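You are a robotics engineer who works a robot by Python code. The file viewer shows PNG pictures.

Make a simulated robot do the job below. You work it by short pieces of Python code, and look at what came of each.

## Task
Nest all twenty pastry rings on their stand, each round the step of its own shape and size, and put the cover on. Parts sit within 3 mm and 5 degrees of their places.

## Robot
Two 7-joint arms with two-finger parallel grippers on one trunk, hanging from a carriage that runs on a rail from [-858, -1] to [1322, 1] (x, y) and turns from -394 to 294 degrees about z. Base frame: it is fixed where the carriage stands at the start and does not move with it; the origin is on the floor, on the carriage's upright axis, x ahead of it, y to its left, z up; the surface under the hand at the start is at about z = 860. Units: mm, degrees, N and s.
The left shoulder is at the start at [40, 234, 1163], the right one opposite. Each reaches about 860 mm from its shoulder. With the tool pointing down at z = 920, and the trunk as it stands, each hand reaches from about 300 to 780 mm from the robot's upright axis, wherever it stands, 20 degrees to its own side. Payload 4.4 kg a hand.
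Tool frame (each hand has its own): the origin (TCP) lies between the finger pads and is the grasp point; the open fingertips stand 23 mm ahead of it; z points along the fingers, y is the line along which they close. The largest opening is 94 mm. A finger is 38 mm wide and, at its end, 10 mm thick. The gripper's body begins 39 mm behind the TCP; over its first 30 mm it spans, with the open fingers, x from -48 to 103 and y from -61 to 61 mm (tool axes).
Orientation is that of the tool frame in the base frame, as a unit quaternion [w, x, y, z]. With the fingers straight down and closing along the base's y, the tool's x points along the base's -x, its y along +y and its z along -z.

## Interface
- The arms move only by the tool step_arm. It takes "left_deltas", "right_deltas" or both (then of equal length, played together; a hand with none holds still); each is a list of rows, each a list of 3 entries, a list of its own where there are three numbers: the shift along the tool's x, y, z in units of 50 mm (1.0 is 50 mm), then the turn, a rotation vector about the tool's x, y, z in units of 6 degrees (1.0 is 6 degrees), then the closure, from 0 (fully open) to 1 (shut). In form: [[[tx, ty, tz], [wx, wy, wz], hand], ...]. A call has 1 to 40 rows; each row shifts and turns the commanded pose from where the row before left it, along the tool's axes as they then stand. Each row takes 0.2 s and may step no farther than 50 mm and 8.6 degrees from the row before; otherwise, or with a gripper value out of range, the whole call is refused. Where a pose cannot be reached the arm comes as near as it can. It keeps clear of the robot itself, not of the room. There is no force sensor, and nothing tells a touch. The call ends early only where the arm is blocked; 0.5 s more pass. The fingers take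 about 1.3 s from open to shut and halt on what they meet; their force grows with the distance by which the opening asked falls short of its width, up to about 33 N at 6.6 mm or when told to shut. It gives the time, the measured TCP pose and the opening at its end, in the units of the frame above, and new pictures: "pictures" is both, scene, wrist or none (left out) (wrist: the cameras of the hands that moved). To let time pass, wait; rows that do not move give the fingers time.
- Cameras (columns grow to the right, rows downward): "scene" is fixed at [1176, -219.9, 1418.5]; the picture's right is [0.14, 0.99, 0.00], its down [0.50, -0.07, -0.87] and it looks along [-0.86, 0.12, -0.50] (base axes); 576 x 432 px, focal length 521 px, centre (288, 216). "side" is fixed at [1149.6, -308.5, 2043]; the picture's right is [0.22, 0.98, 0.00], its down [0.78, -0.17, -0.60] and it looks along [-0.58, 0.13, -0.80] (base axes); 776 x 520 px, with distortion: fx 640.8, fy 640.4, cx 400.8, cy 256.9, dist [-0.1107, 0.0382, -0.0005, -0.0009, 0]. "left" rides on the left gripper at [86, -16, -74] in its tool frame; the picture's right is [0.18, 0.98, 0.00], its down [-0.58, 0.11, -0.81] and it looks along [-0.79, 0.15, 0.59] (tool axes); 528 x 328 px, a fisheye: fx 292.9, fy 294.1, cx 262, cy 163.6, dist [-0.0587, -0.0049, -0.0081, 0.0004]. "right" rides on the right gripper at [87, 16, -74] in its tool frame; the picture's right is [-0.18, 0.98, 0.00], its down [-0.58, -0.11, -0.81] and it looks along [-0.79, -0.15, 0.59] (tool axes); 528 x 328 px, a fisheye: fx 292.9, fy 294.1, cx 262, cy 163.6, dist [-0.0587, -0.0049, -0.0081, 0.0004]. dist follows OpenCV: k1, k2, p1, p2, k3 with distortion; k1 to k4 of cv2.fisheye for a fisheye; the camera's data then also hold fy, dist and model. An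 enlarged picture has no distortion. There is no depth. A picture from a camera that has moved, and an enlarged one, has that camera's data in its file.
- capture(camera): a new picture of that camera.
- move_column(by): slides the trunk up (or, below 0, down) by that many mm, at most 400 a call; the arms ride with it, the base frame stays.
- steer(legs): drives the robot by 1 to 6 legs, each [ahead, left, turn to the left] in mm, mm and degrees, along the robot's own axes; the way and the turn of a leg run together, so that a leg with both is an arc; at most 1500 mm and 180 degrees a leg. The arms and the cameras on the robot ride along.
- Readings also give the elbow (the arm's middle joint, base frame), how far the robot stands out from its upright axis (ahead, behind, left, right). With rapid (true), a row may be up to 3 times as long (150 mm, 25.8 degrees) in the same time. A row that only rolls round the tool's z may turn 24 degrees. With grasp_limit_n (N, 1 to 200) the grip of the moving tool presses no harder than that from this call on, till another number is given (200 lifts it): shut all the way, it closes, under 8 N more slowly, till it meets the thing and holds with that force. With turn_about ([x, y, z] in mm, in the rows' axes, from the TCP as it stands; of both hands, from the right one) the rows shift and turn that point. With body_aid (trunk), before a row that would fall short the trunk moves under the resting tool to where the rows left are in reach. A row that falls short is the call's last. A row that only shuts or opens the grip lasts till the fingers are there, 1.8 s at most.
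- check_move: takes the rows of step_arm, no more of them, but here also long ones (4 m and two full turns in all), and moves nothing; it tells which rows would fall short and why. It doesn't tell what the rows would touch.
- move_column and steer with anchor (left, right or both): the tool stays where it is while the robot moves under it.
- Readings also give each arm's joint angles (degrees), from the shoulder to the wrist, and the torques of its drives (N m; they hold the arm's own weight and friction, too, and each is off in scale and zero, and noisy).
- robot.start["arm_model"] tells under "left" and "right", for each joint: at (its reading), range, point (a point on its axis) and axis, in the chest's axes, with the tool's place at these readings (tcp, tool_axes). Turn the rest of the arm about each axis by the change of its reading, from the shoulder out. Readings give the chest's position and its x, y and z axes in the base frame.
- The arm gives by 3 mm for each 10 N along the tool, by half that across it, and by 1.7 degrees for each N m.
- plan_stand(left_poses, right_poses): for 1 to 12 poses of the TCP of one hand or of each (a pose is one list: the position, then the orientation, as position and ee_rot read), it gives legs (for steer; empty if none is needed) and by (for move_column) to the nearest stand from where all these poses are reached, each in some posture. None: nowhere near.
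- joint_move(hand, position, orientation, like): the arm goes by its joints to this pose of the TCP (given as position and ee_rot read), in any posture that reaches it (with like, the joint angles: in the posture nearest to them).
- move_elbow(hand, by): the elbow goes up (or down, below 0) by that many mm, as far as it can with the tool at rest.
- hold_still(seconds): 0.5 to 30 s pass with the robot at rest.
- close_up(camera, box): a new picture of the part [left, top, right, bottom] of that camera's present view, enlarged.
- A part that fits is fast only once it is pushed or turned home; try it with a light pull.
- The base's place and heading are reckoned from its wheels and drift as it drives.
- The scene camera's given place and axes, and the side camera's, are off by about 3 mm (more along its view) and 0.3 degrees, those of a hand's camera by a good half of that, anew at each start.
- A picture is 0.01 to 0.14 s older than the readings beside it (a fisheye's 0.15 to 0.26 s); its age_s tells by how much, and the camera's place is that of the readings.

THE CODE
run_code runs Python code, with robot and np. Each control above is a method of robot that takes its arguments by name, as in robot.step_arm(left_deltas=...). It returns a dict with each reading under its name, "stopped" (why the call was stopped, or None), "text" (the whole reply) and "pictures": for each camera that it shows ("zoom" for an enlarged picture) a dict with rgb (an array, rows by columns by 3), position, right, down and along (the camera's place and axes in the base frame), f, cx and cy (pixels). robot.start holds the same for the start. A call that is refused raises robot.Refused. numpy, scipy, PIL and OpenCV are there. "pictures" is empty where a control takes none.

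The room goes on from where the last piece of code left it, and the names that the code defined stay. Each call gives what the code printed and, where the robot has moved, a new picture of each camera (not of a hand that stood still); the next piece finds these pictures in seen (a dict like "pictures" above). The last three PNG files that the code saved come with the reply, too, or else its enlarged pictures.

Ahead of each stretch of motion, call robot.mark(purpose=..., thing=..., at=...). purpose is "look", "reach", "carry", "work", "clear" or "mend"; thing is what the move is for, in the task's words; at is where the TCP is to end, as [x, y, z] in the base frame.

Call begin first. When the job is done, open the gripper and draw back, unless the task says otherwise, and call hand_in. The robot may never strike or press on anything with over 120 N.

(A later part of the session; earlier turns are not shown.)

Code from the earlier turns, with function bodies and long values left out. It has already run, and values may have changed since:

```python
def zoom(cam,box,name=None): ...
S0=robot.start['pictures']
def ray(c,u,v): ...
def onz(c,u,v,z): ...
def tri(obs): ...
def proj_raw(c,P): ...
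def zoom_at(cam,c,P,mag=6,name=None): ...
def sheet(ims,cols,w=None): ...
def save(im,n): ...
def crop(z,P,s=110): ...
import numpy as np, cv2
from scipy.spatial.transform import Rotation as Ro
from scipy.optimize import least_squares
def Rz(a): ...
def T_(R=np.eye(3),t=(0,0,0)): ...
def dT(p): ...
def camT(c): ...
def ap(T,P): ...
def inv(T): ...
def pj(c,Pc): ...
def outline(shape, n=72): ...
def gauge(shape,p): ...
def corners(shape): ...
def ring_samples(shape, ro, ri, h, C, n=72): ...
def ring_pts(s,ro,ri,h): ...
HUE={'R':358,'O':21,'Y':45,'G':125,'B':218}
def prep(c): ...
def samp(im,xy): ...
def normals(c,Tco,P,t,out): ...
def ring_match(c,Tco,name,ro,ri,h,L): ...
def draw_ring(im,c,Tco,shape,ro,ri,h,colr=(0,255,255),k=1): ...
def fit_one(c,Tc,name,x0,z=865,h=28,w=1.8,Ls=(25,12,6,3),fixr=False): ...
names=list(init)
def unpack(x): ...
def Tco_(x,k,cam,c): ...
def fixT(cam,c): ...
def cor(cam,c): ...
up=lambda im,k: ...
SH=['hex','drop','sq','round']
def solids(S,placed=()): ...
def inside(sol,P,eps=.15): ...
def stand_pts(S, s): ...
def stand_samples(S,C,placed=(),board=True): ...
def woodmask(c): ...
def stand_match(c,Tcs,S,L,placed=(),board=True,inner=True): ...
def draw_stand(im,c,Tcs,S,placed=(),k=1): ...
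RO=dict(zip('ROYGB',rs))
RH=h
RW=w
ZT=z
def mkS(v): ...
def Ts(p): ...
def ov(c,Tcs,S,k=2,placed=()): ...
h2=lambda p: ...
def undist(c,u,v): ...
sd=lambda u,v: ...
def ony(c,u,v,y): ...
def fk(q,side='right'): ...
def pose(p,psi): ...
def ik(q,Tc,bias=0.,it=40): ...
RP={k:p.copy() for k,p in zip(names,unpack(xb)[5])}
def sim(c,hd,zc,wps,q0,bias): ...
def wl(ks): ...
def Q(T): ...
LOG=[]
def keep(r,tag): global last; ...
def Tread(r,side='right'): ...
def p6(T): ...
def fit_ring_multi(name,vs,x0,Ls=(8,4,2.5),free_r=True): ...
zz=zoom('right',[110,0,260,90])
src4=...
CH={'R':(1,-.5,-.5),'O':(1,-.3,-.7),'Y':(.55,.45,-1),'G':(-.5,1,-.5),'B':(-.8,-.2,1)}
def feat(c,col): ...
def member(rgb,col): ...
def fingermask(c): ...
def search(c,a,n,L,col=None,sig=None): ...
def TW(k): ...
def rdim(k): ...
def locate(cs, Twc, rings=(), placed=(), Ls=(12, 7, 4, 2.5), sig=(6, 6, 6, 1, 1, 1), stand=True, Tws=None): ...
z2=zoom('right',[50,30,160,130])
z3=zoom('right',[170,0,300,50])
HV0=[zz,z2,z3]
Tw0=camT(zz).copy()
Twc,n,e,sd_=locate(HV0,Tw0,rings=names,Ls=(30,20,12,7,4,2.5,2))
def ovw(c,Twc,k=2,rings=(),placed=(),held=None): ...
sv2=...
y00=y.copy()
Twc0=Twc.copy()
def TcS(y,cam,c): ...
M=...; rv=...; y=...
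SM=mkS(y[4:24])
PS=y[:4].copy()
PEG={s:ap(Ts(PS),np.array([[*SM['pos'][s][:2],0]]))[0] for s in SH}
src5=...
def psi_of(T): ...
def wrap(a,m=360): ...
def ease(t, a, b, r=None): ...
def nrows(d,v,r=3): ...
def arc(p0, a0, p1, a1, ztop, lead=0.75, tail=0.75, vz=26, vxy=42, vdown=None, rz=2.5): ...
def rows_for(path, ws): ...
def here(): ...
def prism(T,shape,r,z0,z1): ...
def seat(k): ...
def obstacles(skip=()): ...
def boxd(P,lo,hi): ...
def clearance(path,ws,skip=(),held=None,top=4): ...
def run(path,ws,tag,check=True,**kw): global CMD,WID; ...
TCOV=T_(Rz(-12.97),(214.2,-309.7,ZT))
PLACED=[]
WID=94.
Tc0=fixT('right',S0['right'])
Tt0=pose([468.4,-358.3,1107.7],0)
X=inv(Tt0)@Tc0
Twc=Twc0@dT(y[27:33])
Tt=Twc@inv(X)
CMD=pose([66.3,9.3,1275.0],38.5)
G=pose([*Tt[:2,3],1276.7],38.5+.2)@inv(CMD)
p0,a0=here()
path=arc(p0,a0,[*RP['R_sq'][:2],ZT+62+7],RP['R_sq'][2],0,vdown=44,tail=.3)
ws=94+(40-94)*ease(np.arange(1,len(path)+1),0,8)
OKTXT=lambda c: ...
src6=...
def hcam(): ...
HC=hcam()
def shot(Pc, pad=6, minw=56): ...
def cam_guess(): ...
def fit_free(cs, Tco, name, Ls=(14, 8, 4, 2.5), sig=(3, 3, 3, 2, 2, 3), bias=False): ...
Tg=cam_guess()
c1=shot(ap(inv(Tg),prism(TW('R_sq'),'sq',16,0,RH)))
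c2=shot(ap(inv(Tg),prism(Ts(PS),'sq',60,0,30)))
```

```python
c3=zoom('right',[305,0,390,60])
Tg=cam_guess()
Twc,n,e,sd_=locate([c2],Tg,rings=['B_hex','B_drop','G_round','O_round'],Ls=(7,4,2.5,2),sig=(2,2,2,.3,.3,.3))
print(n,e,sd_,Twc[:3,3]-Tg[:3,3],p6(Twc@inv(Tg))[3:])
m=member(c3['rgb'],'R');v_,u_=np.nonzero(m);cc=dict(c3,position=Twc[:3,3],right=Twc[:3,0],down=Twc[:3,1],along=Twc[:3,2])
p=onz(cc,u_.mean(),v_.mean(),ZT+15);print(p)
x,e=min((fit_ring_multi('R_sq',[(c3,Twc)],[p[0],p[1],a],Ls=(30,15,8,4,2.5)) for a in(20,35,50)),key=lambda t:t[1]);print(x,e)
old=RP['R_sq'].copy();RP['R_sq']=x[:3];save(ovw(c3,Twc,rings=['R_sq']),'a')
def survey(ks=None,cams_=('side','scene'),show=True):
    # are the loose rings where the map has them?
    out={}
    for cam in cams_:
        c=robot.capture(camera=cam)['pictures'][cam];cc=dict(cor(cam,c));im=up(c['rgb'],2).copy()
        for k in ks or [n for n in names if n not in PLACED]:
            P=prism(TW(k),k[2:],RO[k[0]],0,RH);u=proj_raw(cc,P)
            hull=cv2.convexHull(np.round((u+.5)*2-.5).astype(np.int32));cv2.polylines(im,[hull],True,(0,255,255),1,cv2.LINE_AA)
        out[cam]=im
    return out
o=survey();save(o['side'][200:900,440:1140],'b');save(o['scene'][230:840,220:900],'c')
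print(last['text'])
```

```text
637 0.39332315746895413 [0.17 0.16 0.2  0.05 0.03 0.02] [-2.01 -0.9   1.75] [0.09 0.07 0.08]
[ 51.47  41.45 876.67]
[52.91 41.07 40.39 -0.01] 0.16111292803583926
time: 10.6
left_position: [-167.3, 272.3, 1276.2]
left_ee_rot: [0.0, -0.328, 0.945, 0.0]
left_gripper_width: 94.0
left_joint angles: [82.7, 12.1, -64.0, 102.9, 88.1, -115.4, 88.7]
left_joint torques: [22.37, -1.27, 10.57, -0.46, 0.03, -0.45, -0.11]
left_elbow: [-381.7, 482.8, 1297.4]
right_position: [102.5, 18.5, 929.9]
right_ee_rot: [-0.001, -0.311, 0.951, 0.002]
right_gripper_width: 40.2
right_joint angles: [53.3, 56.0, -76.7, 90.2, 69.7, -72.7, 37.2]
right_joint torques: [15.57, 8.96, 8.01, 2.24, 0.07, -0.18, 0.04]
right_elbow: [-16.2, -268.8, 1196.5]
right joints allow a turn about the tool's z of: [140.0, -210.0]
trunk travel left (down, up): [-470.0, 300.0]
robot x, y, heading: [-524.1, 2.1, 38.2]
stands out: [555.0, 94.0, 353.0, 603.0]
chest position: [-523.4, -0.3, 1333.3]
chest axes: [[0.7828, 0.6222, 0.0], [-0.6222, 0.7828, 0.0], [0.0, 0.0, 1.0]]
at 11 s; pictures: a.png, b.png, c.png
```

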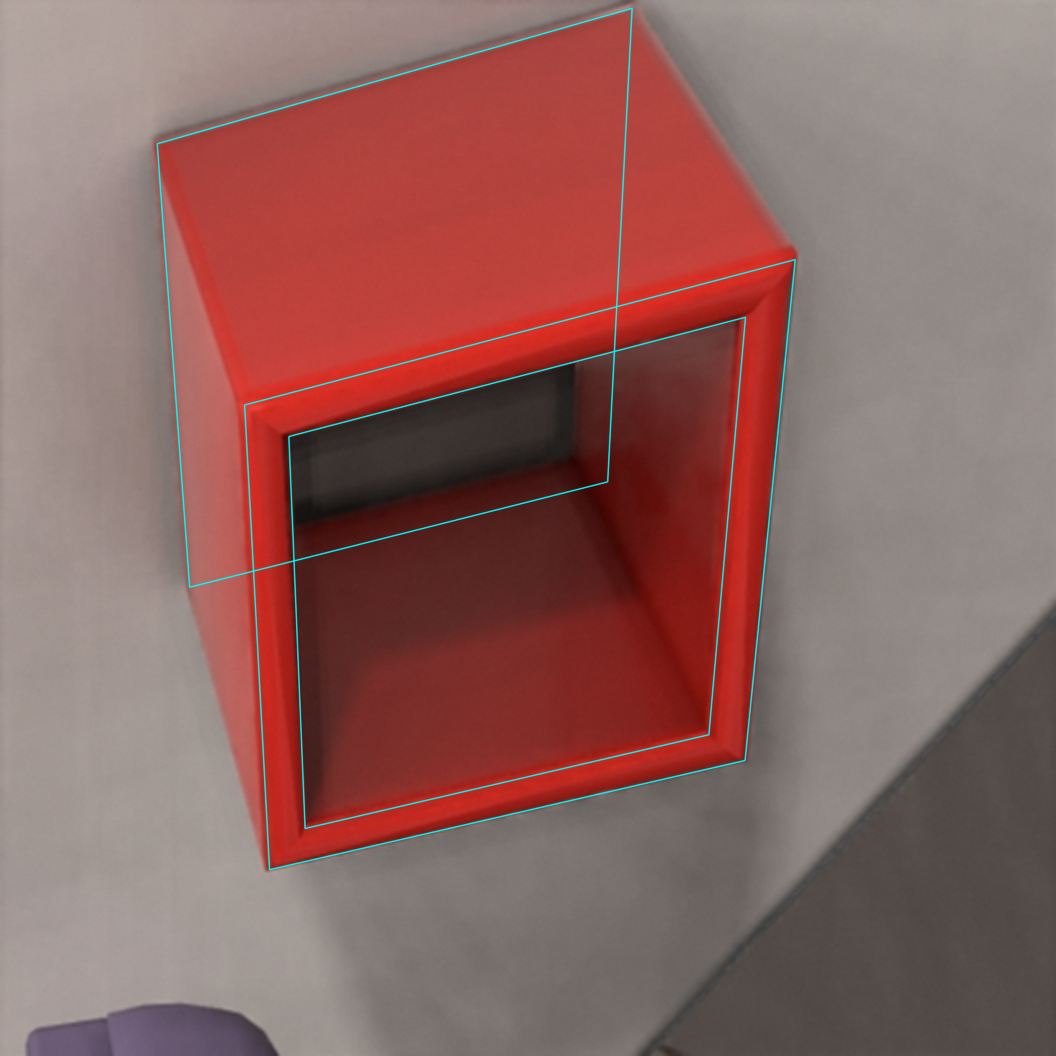

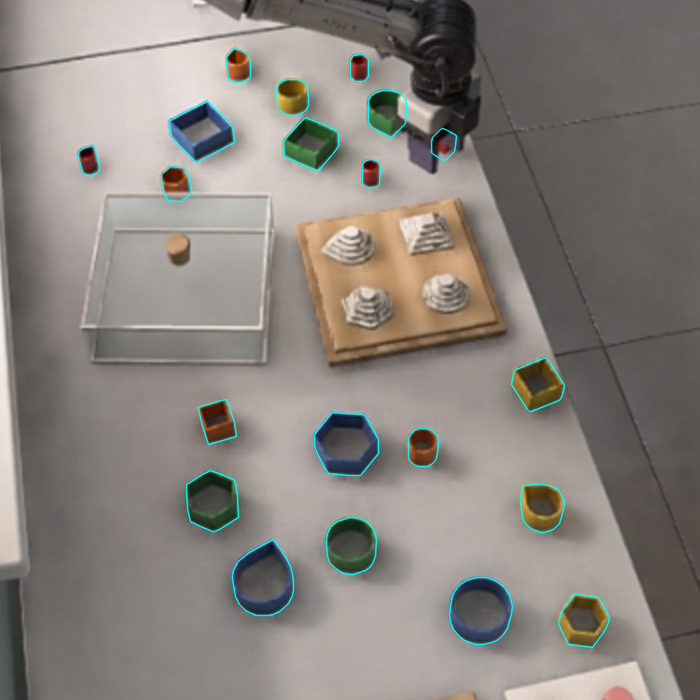

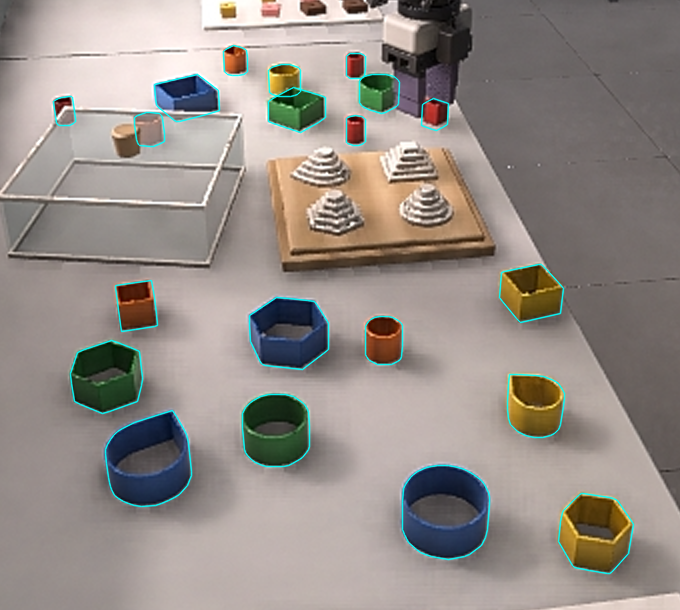

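```python
DATA=[]
def sync(Twc,tag,gain=1.):
    global G
    DATA.append((tag,CMD.copy(),Tread(last),np.array(last['right_joint angles']),Twc.copy(),STANDNO))
    d=(Twc@inv(X))[:3,3]-(G@CMD)[:3,3];G=T_(t=d*gain)@G;return d
STANDNO=1
print(sync(Twc,'pre R_sq'))
GZ=30.   # TCP above the ring's foot
def down_and_grip(k,psi,w,tail=.75,dx=0.):
    p0,a0=here();tgt=np.r_[RP[k][:2],ZT+GZ]+Rz(psi)@[dx,0,0]
    far=np.linalg.norm((tgt-p0)[:2])>6
    path=arc(p0,a0,tgt,psi,0,vdown=14,tail=tail if far else .45,rz=2)
    ws=np.r_[np.full(len(path),w),0];cl=clearance(path,ws[:-1]);print(cl)
    assert cl[0][1][0]>2.5
    return run(np.r_[path,path[-1:]],ws,'grip '+k,grasp_limit_n=12)
robot.mark(purpose='reach',thing='smallest square pastry ring',at=[55,39,889])
r=down_and_grip('R_sq',RP['R_sq'][2],40.,tail=.9)
Tct=inv(X)@inv(pose([0,0,0],0))@T_(t=(0,0,-GZ))
c1=shot(ap(Tct,prism(np.eye(4),'sq',15,0,RH)))
Th,n,e,sd_=fit_free([c1],Tct,'R_sq',Ls=(30,15,8,4,2.5));print(n,e,sd_,p6(pose([0,0,0],0)@X@Th))
im=up(c1['rgb'],2).copy();draw_ring(im,c1,Th,'sq',*rdim('R_sq'),k=2);save(im,'a')
```

```text
[-2.16 -0.67  1.71]
[('R_sq', (9.1, 'tip', 6.5)), ('board', (36.7, 'tip', 0.5)), ('G_drop', (41.7, 'cam', 9.0)), ('R_round', (42.3, 'tip', 0.5))]
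grip R_sq t=14.5 stop: None [56.0, 40.1, 888.2] [0.0, -0.343, 0.939, 0.002] w 21.9 q [ 49  52 -78  93  64 -70  41] el [-21.4, -255.4, 1172.7]
   reading-cmd (base) [ 0.53  0.96 -0.06] rot(tool) [-0.22 -0.08  0.05] rows 10
45 0.12469540493645265 [0.11 0.1  0.16 0.23 1.24 0.32] [ -5.4   -0.77 -29.39  -0.54   2.14  -0.34]
at 15 s; pictures: scene, right, side, a.png
```

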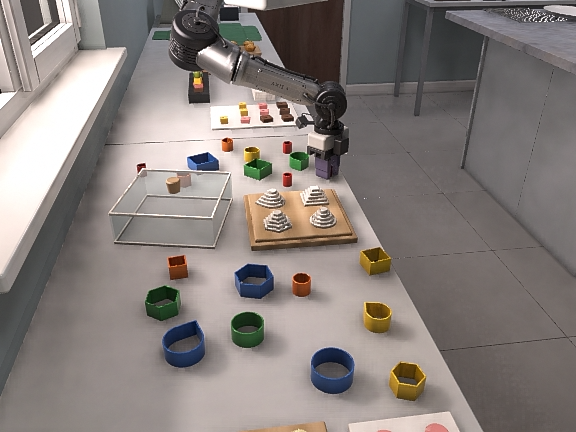

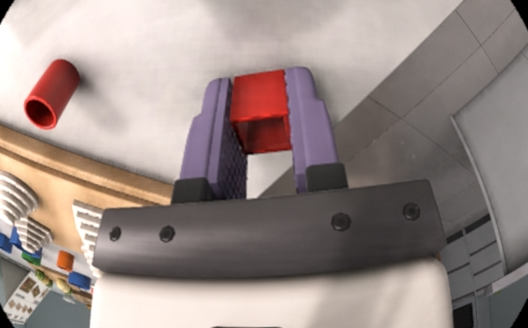

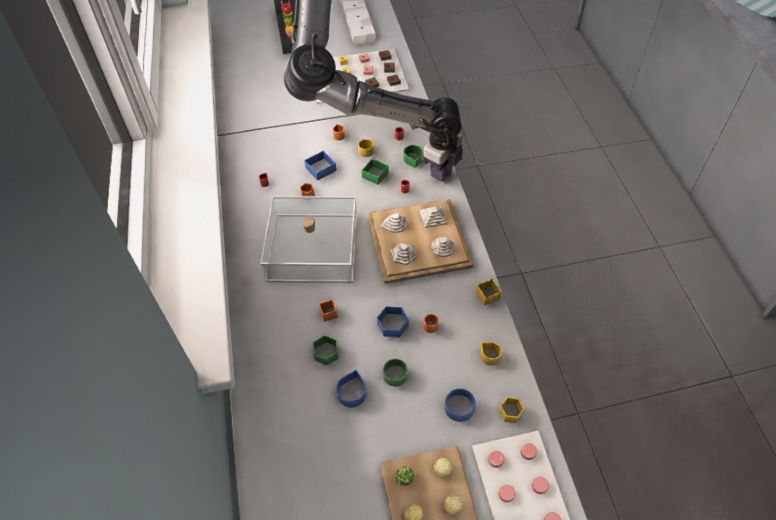

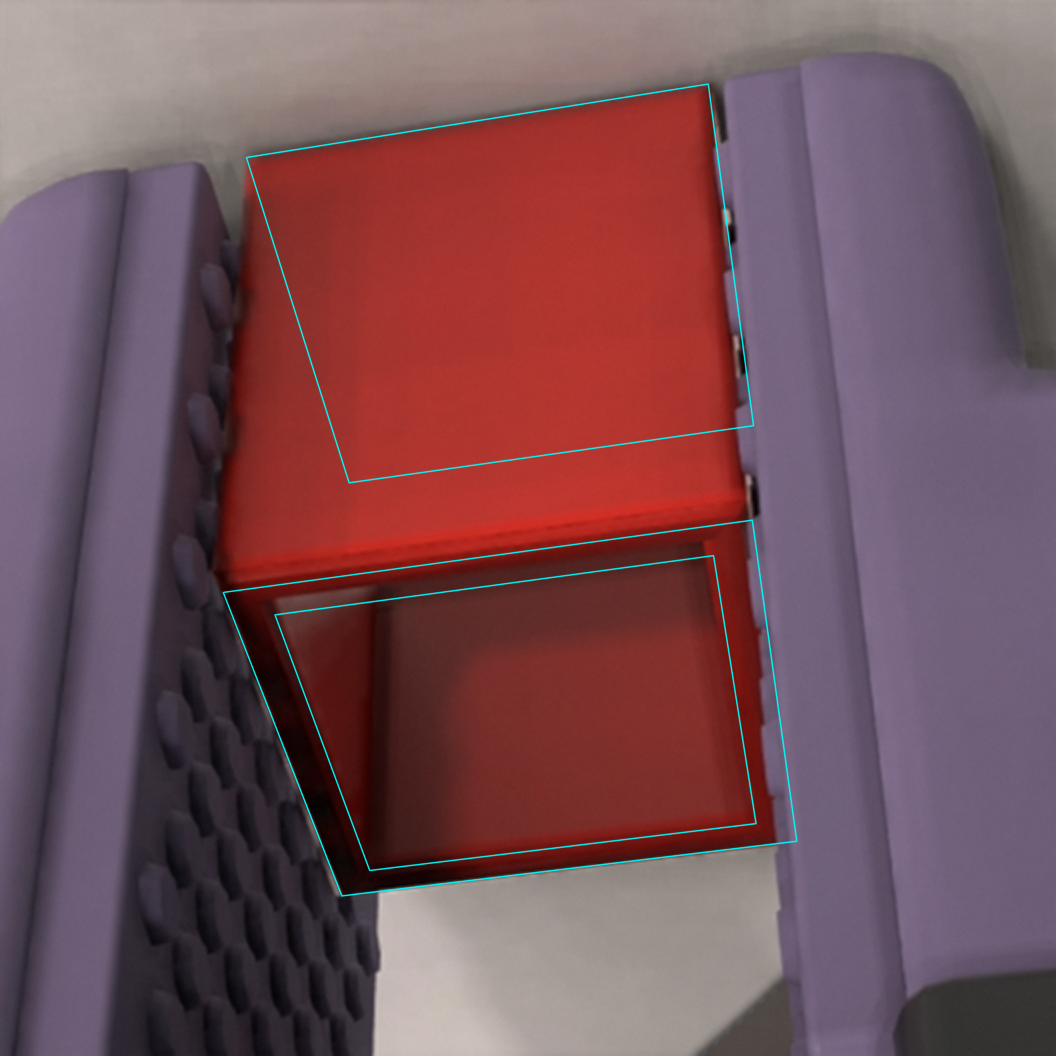

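```python
Tg=cam_guess()
c2=zoom('right',[10,45,100,140]);c4=zoom('right',[0,120,170,270])
Twc,n,e,sd_=locate([c2,c4],Tg,rings=['R_round','B_hex','B_drop','G_round'],Ls=(20,12,7,4,2.5,2),sig=(2,2,2,.3,.3,.3))
print(n,e,sd_,Twc[:3,3]-Tg[:3,3],p6(Twc@inv(Tg))[3:])
x,e=fit_ring_multi('R_sq',[(c1,Twc)],RP['R_sq'],Ls=(60,30,15,8,4,2.5));print(x,e,RP['R_sq'])
Th,n,e,sd_=fit_free([c1],Tct,'R_sq',Ls=(30,15,8,4,2.5),sig=(3,3,3,.3,.05,1));print(n,e,sd_,p6(pose([0,0,0],0)@X@Th))
im=up(c1['rgb'],2).copy();draw_ring(im,c1,Th,'sq',*rdim('R_sq'),k=2);save(im,'a')
save(sheet([ovw(c2,Twc,rings=['R_round']),ovw(c4,Twc,rings=['B_hex','B_drop','G_round'])],2,800),'b')
z1=zoom_at('scene',S0['scene'],np.array([53,41,880.]));z2=zoom_at('side',S0['side'],np.array([53,41,880.]))
ims=[]
for cam,c in(('scene',z1),('side',z2)):
    im=up(c['rgb'],2).copy();draw_ring(im,c,inv(fixT(cam,c))@TW('R_sq'),'sq',*rdim('R_sq'),k=2);ims.append(im)
save(sheet(ims,2,900),'c')
```

```text
671 0.7022790002446355 [0.11 0.15 0.13 0.05 0.03 0.02] [ 1.88  0.98 -1.59] [-0.06  0.03 -0.24]
[50.57 37.42 40.36 -0.21] 0.12604694460015753 [52.91 41.07 40.39]
46 0.2201423380607892 [0.08 0.1  0.1  0.29 0.05 0.35] [ -5.32  -0.76 -29.08  -0.69   0.    -0.35]
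at 15 s; pictures: a.png, b.png, c.png
```

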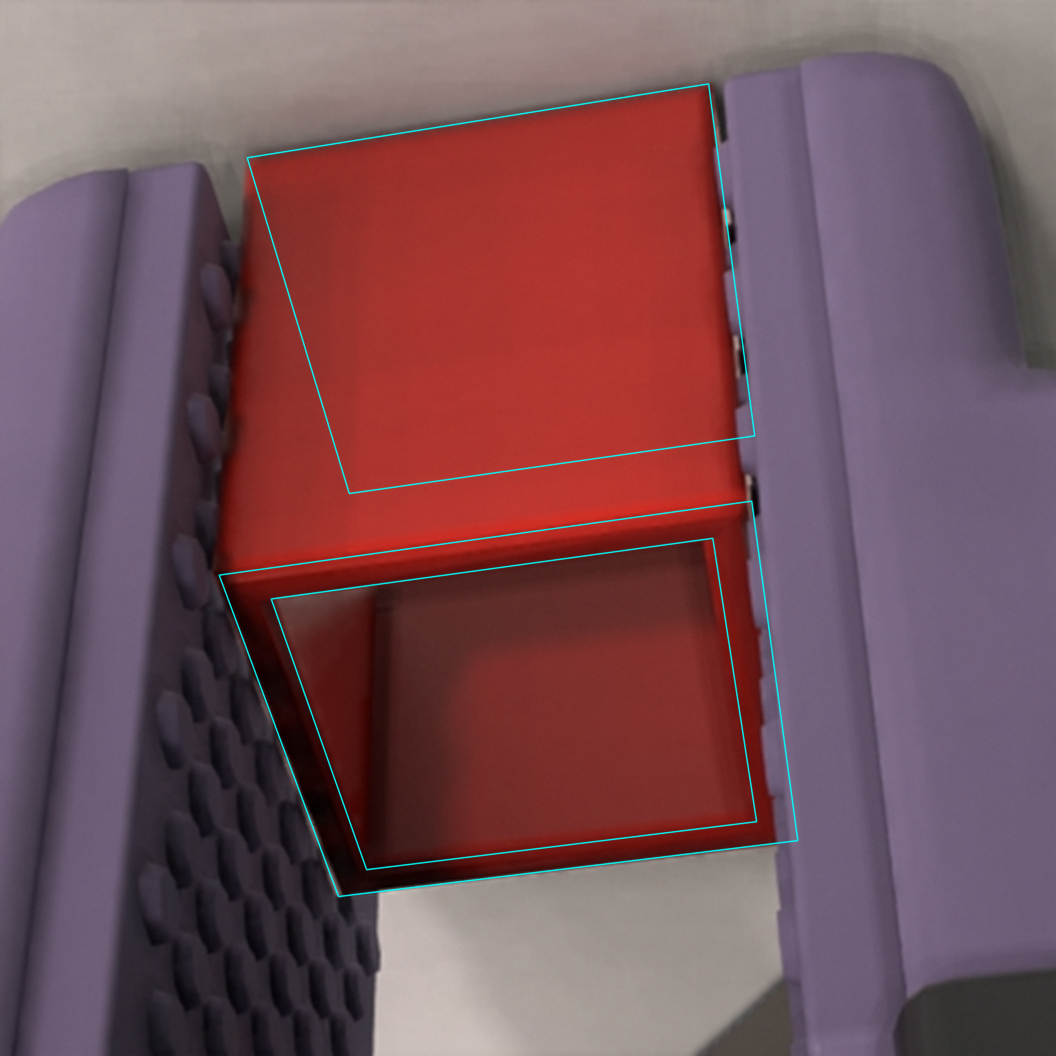

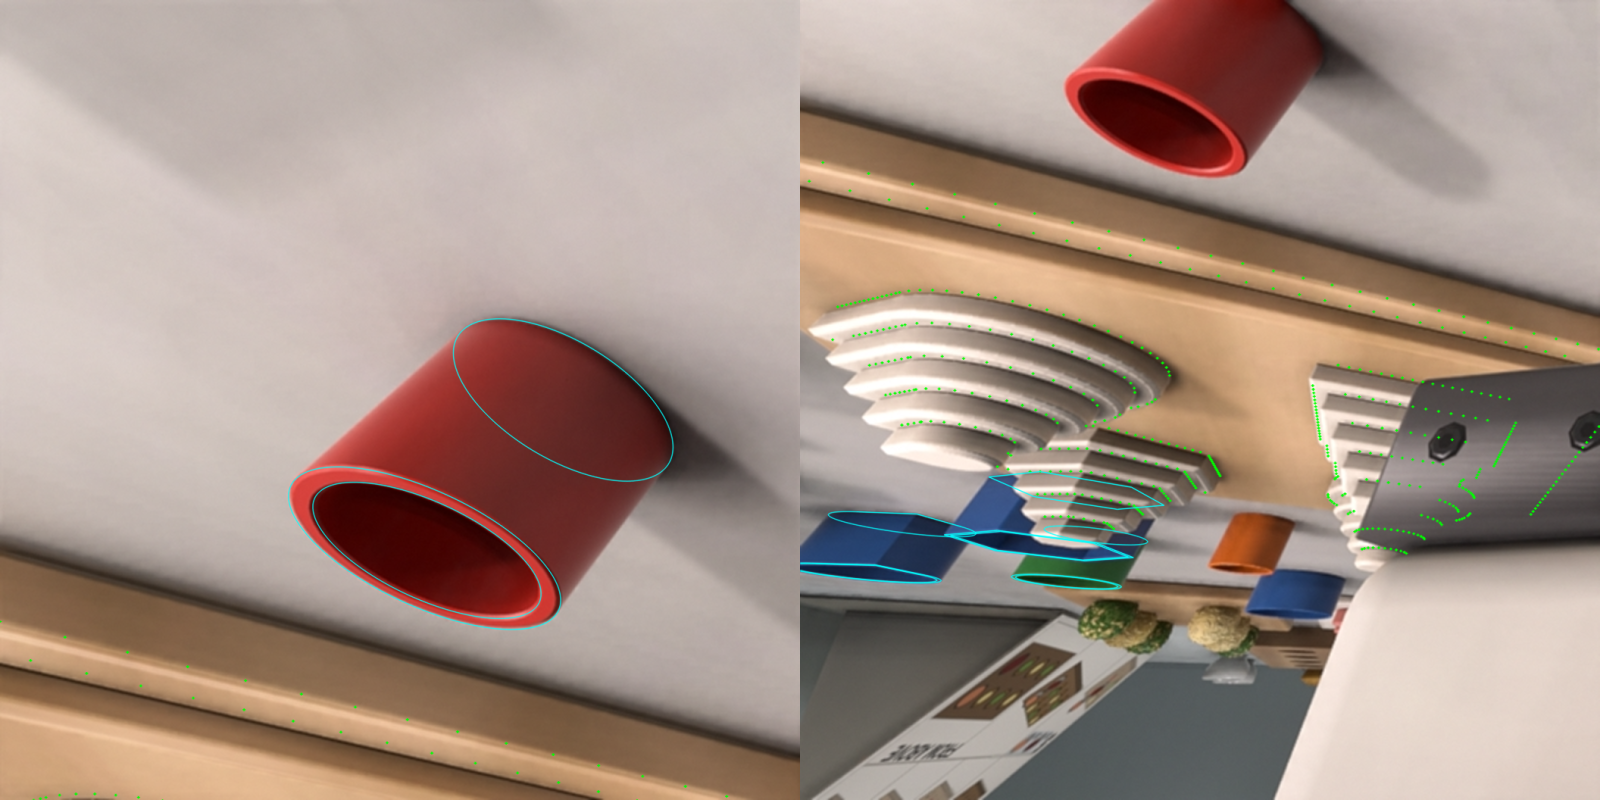

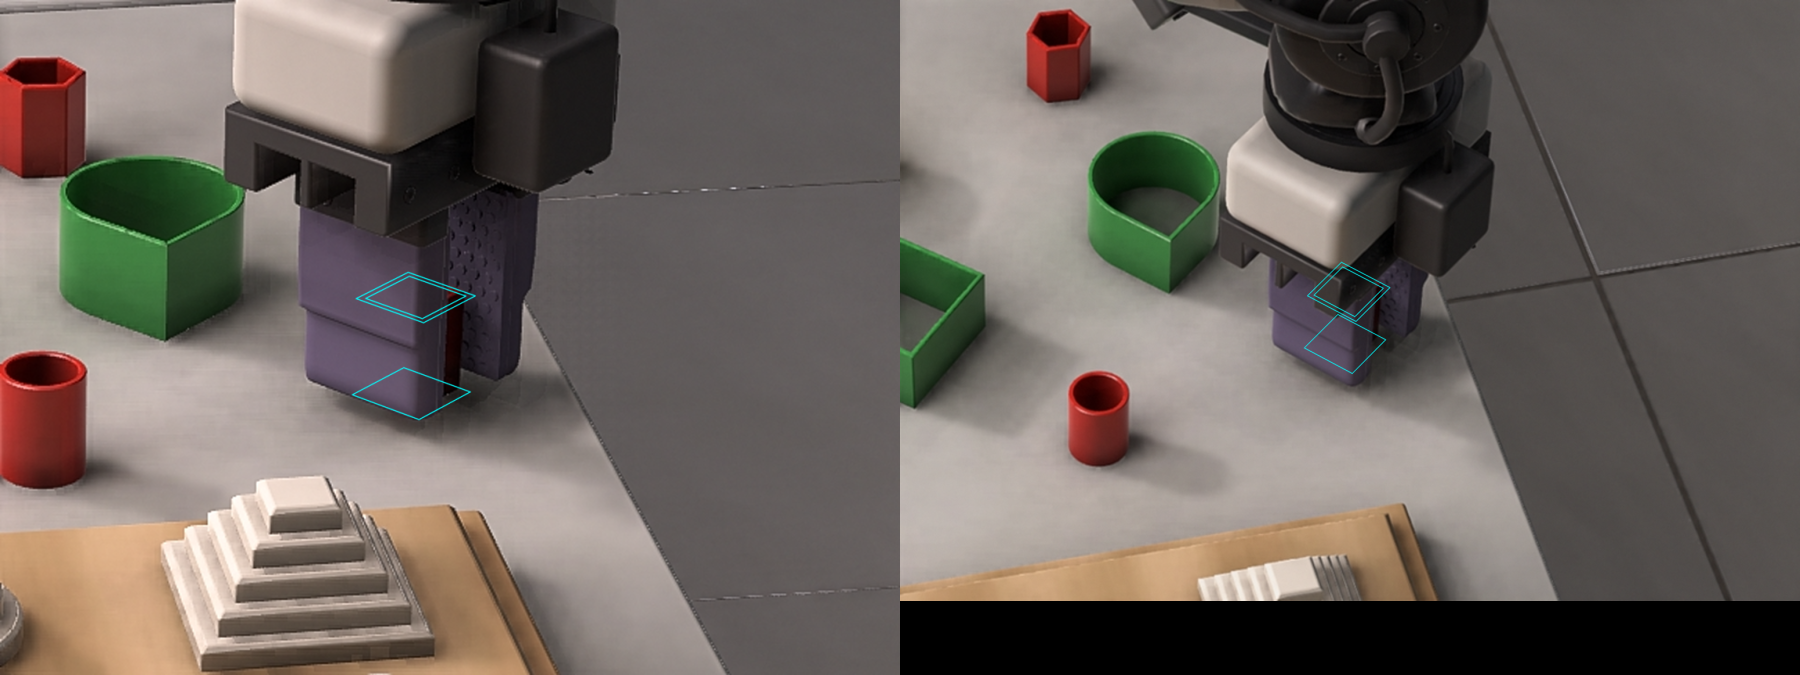

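```python
oo=o['scene'][310:375,620:690];save(up(oo,10),'c')
for t,l in LOG[1:]:
    Tb=T_(Rz(38.48),(-523.8,-.8,1334.3));print(t,(Tb@fk(l['right_joint angles'])[0])[:3,3],l['right_position'])
print(sync(Twc,'grip R_sq'))
P0T=pose([0,0,0],0)
HELD=X@Th      # ring in the tool's axes
def tool_for(k,held,psi_near,dz):
    # level tool pose that puts the held ring dz above its seat
    sym={'round':None,'sq':90,'hex':60,'drop':360}[k[2:]];S=seat(k);L=P0T@held
    ar=np.degrees(np.arctan2(L[1,0],L[0,0]));at=np.degrees(np.arctan2(S[1,0],S[0,0]))
    psi=psi_near if sym is None else psi_near+wrap(at-ar-psi_near,sym)
    return S[:3,3]+[0,0,dz]-Rz(psi)@L[:3,3],psi
def carry(k,psi,held,ztop,dz,**kw):
    p0,a0=here();p1,a1=tool_for(k,held,psi,dz)
    path=arc(p0,a0,p1,a1,ztop,**kw);path=np.r_[path,path[-1:],path[-1:]];w=2*RO[k[0]]
    cl=clearance(path,np.full(len(path),w),skip=(k,),held=(k,held));print(cl);assert cl[0][1][0]>4
    return run(path,np.zeros(len(path)),'carry '+k)
robot.mark(purpose='carry',thing='smallest square pastry ring',at=[float(v) for v in ap(inv(G),tool_for('R_sq',HELD,0,0)[0][None])[0]])
r=carry('R_sq',0,HELD,965,16,lead=.55,tail=.3)
Tg=cam_guess()
c1=shot(ap(Th,prism(np.eye(4),'sq',15,0,RH)));c2=shot(ap(inv(Tg),prism(seat('B_sq'),'sq',30,0,30)));c3=shot(ap(inv(Tg),prism(seat('B_drop'),'drop',30,0,30)))
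save(ovw(c2,Tg,held=('R_sq',Th)),'a');save(ovw(c3,Tg),'b')
```

```text
col [  66.24    9.39 1273.87] [66.3, 9.3, 1274.3]
pre R_sq [101.8   17.52 930.95] [102.5, 18.5, 929.9]
grip R_sq [ 55.3   39.28 889.96] [56.0, 40.1, 888.2]
[ 2.04  0.58 -1.68]
[('peg_sq', (10.0, 'ring', 13.0)), ('G_drop', (41.4, 'cam', 0.5)), ('R_round', (48.3, 'rail', 0.5)), ('G_sq', (51.2, 'cam', 0.5))]
carry R_sq t=17.2 stop: None [209.1, -20.7, 949.5] [0.0, -0.001, 1.0, 0.0] w 21.9 q [ 57  54 -72  69  75 -75  52] el [-0.7, -250.6, 1205.4]
   reading-cmd (base) [ 0.9   0.22 -0.47] rot(tool) [0.   0.   0.01] rows 13
at 17 s; pictures: scene, right, side, c.png, a.png, b.png
```

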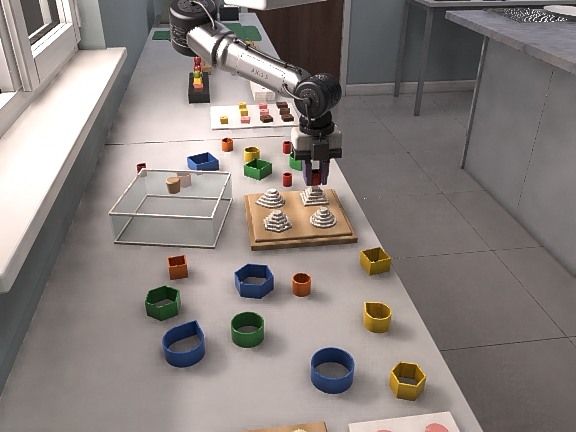

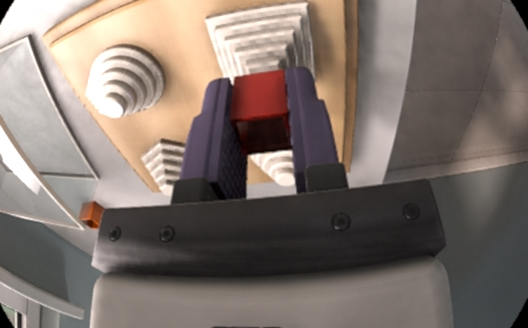

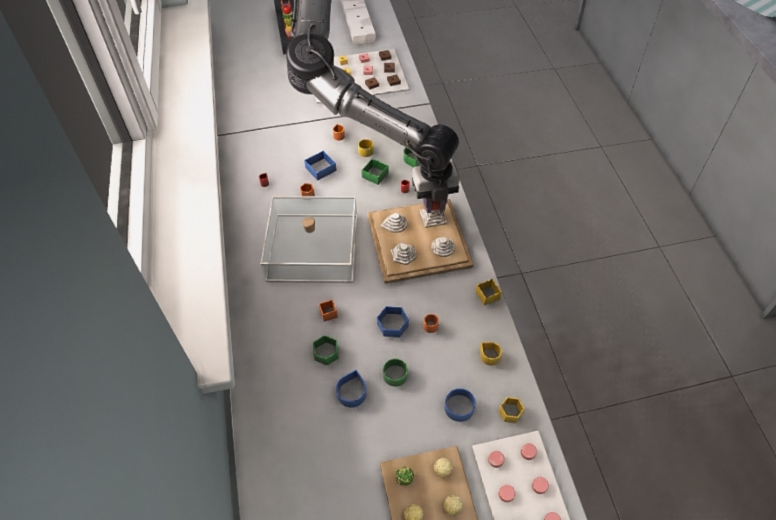

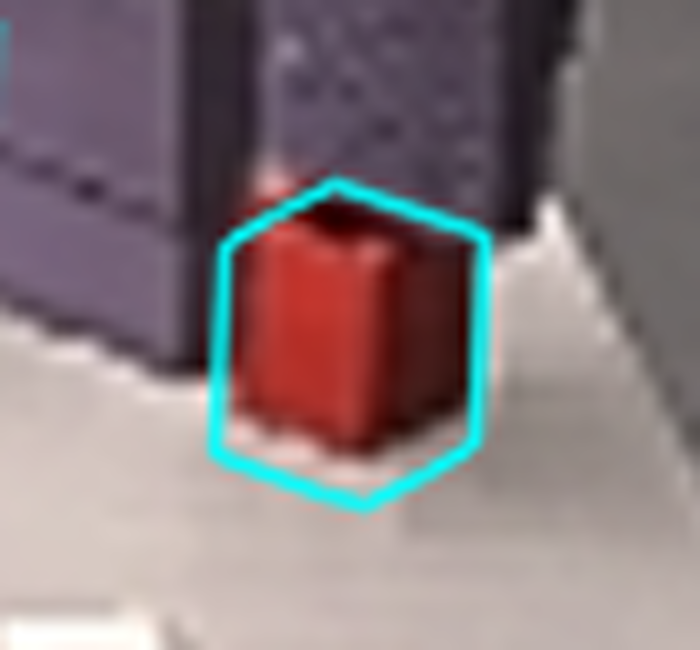

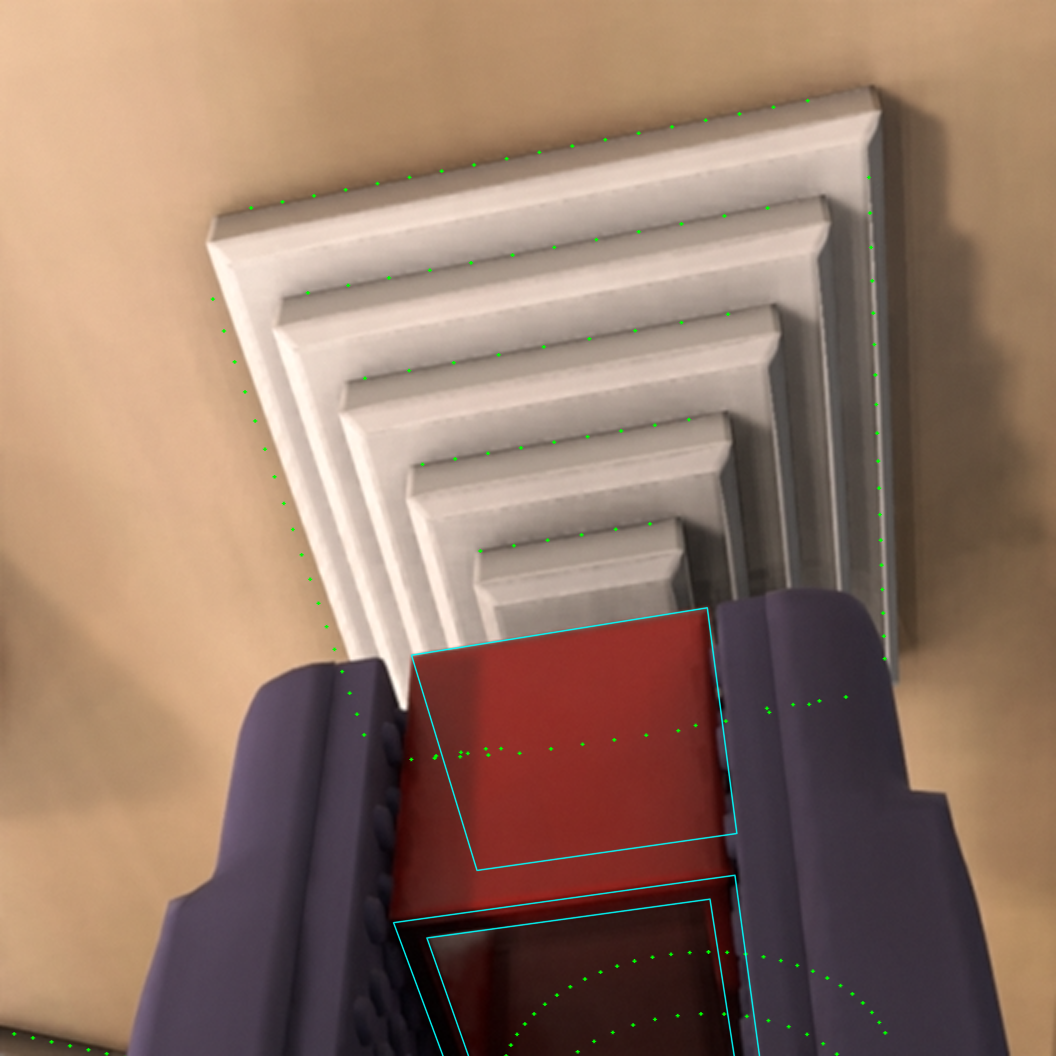

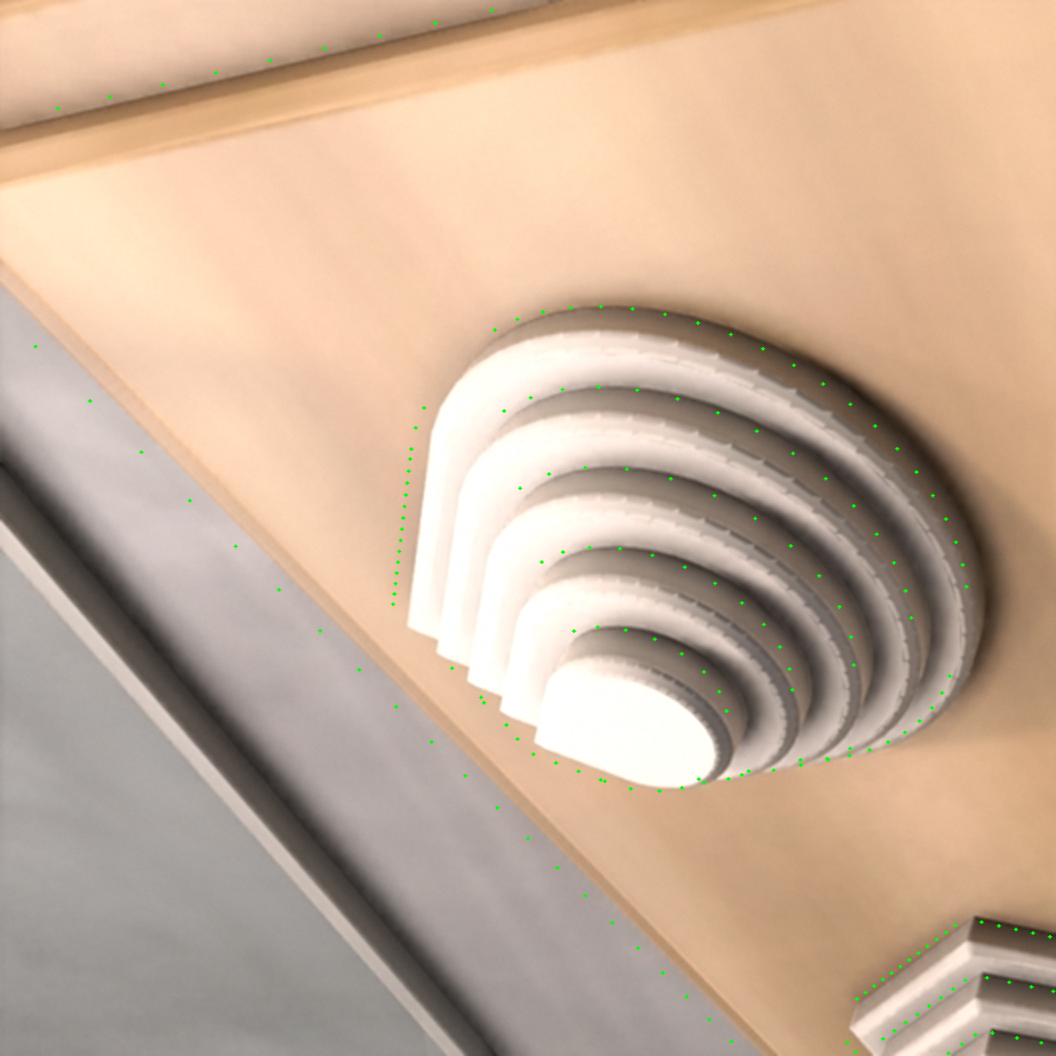

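```python
c4=zoom('right',[130,125,200,200]);c5=zoom('right',[235,140,310,195]);c6=zoom('right',[290,0,380,100]);c7=zoom('right',[30,0,140,90])
VIEWS=[('R_sq',[c2,c3,c4,c5,c6,c7],(),Tg.copy())]
# add the edge under each chamfer on the near side
_ss=open('vis2.py').read()
_ss=_ss.replace("if i<20: o.append([i,*q,0,*t,*n3,1 if i%5==4 else 0])","if i<20: o.append([i,*q,0,*t,*n3,1 if i%5==4 else 0]);o.append([i,*q,1,*t,*n3,4])")
_ss=_ss.replace("far=(s[:,0]<20)&(s[:,3]>0)","far=(s[:,0]<20)&(s[:,3]>0)&(s[:,10]!=4)").replace("(3,None)):","(3,None),(4,None)):")
_ss=_ss.replace("if m.any() and (col or inner)","if m.any() and (col or inner) and (ty!=4 or c['f']/np.median(Pc[:,2])>3)")
_ss=_ss.replace("ok&=samp(c['bad'],q[None])[0]<.1","ok&=(samp(c['bad'],q[None])[0]<.1)&~selfmask(c,q)")
src7=r'''
def selfmask(c,q):
    # the gripper's own body in the hand picture
    if c['rgb'].shape[0]!=528 or c['rgb'].shape[1]!=528: return np.zeros(len(q),bool)
    u=proj_raw(HC,np.c_[(q[:,0]-c['cx'])/c['f'],(q[:,1]-c['cy'])/c['f'],np.ones(len(q))]+1e-9)
    return (u[:,0]>85)&(u[:,0]<460)&(u[:,1]>180-(u[:,0]-90)*.09)
'''
open('vis2.py','w').write(_ss+src7);exec(_ss+src7)
SM['ch']=1.4
def refit_stand(views,Ls=(4,3,2.5),fixed=True):
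    global SM,PS,PEG
    v=np.array([*SM['pos']['hex'],*SM['pos']['drop'],*SM['pos']['sq'],*SM['pos']['round'][:2]]+[SM[k] for k in('r0','dr','sh','ch','ph','pz','pc','bh','bz')],float)
    y=np.r_[PS,v,np.zeros(3),np.zeros(6*len(views))];y0=y.copy()
    L_=[(cam,c,(),None) for cam,c in sv2 if cam!='hand' and fixed]+[(i,c,pl,T) for i,(t,cs,pl,T) in enumerate(views) for c in cs]
    def Tc(y,cam,c,T):
        if T is not None: return inv(T@dT(y[27+6*cam:33+6*cam]))@Ts(y[:4])
        T=fixT(cam,c).copy()
        if cam=='side': T[:3,3]+=y[24:27]
        return inv(T)@Ts(y[:4])
    for L in Ls:
        M=[(cam,c,T)+stand_match(c,Tc(y,cam,c,T),mkS(y[4:24]),L,pl,board=False) for cam,c,pl,T in L_];M=[m for m in M if len(m[3])>5]
        rv=lambda y,m:((pj(m[1],ap(Tc(y,*m[:3]),stand_pts(mkS(y[4:24]),m[3])))-m[4])*m[5]).sum(1)*(.4 if m[2] is None else 1)
        wp=np.r_[[3,3,3,3],np.full(15,.3),np.full(5,10),[3,3,3],np.tile([.2,.2,.2,2,2,2],len(views))]
        y=least_squares(lambda y:np.concatenate([rv(y,m) for m in M]+[(y-y0)*wp]),y,loss='soft_l1',f_scale=.5,max_nfev=10).x
    SM=mkS(y[4:24]);PS=y[:4].copy();PEG={s:ap(Ts(PS),np.array([[*SM['pos'][s][:2],0]]))[0] for s in SH}
    print(y[:27]);print(y[27:].reshape(-1,6))
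    for m in M:
        r=rv(y,m)
        if m[2] is not None: print(m[0],len(r),m[6],['%d:%.2f/%.2f'%(t,np.median(r[m[3][:,10]==t]),np.median(abs(r[m[3][:,10]==t]))) for t in range(5) if (m[3][:,10]==t).any()])
    return [(t,cs,pl,T@dT(y[27+6*i:33+6*i])) for i,(t,cs,pl,T) in enumerate(views)]
_s4=open('vis4.py').read().replace("s,q,n,N=stand_match(c,Ti@Tws,SM,L,placed,inner=L<5)","s,q,n,N=stand_match(c,Ti@Tws,SM,L,placed,board=False,inner=L<5)");open('vis4.py','w').write(_s4);exec(_s4)
Twc,n,e,sd_=locate([c2,c3,c4,c5],Tg,Ls=(14,8,4,2.5),sig=(2,2,2,.3,.3,.3));print(n,e,sd_,Twc[:3,3]-Tg[:3,3],p6(Twc@inv(Tg))[3:])
VIEWS=refit_stand([('R_sq',[c2,c3,c4,c5,c6,c7],(),Twc),('far',[zz,z3],(),Twc0@dT(y[27:33]))])
Twc=VIEWS[0][3];print(Twc[:3,3]-Tg[:3,3],p6(Twc@inv(Tg))[3:])
Th2,n,e,sd_=fit_free([c1],Th,'R_sq',Ls=(8,4,2.5),sig=(1,1,1,.3,.2,1));print(n,e,sd_,p6(P0T@X@Th2))
print('ring against its seat',p6(inv(seat('R_sq'))@Twc@Th2))
save(ovw(c2,Twc,held=('R_sq',Th2)),'a');save(sheet([ovw(c,Twc) for c in(c3,c4,c5,c6)],2,700),'b')
```

```text
468 0.9859723401620484 [0.09 0.18 0.15 0.05 0.04 0.03] [-0.35 -0.65 -0.93] [-0.11 -0.26 -0.15]
[248.56 -65.46 882.78   0.07  46.6  -45.42  30.13 -45.84 -43.69 -90.39 -45.74  47.04  -0.29  46.61  46.65   8.33   4.57   6.02   1.35  93.76   7.5    2.
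 102.76  14.    -0.33  -0.01   0.22]
[[ 1.51  0.8  -0.23  0.16 -0.41 -0.17]
 [-2.13  5.64 -2.14  0.34  0.12  0.54]]
0 140 238 ['0:-0.44/0.82', '1:0.19/0.47', '4:-0.52/0.96']
0 204 242 ['0:-0.22/0.84', '1:0.58/0.81', '4:0.11/0.44']
0 94 203 ['0:-0.37/0.37', '1:1.49/1.82', '4:-0.02/0.30']
0 27 185 ['0:1.11/1.11', '1:0.30/0.30', '4:-1.14/1.14']
0 38 45 ['0:1.91/1.91', '1:-0.34/0.40', '4:0.32/1.57']
0 55 132 ['0:-0.09/0.82', '1:0.37/0.50']
1 455 718 ['0:-0.30/0.91', '1:0.53/0.78']
1 254 400 ['0:-0.19/0.61', '1:-0.19/0.63']
[ 0.19  0.78 -0.14] [-0.46 -0.04 -0.39]
34 0.11663291348902738 [0.09 0.09 0.11 0.3  0.2  0.35] [ -5.23  -0.75 -29.12  -0.65   0.    -0.48]
ring against its seat [ 0.07 -0.8  15.75 -1.11 -0.04 -0.32]
at 17 s; pictures: a.png, b.png
```

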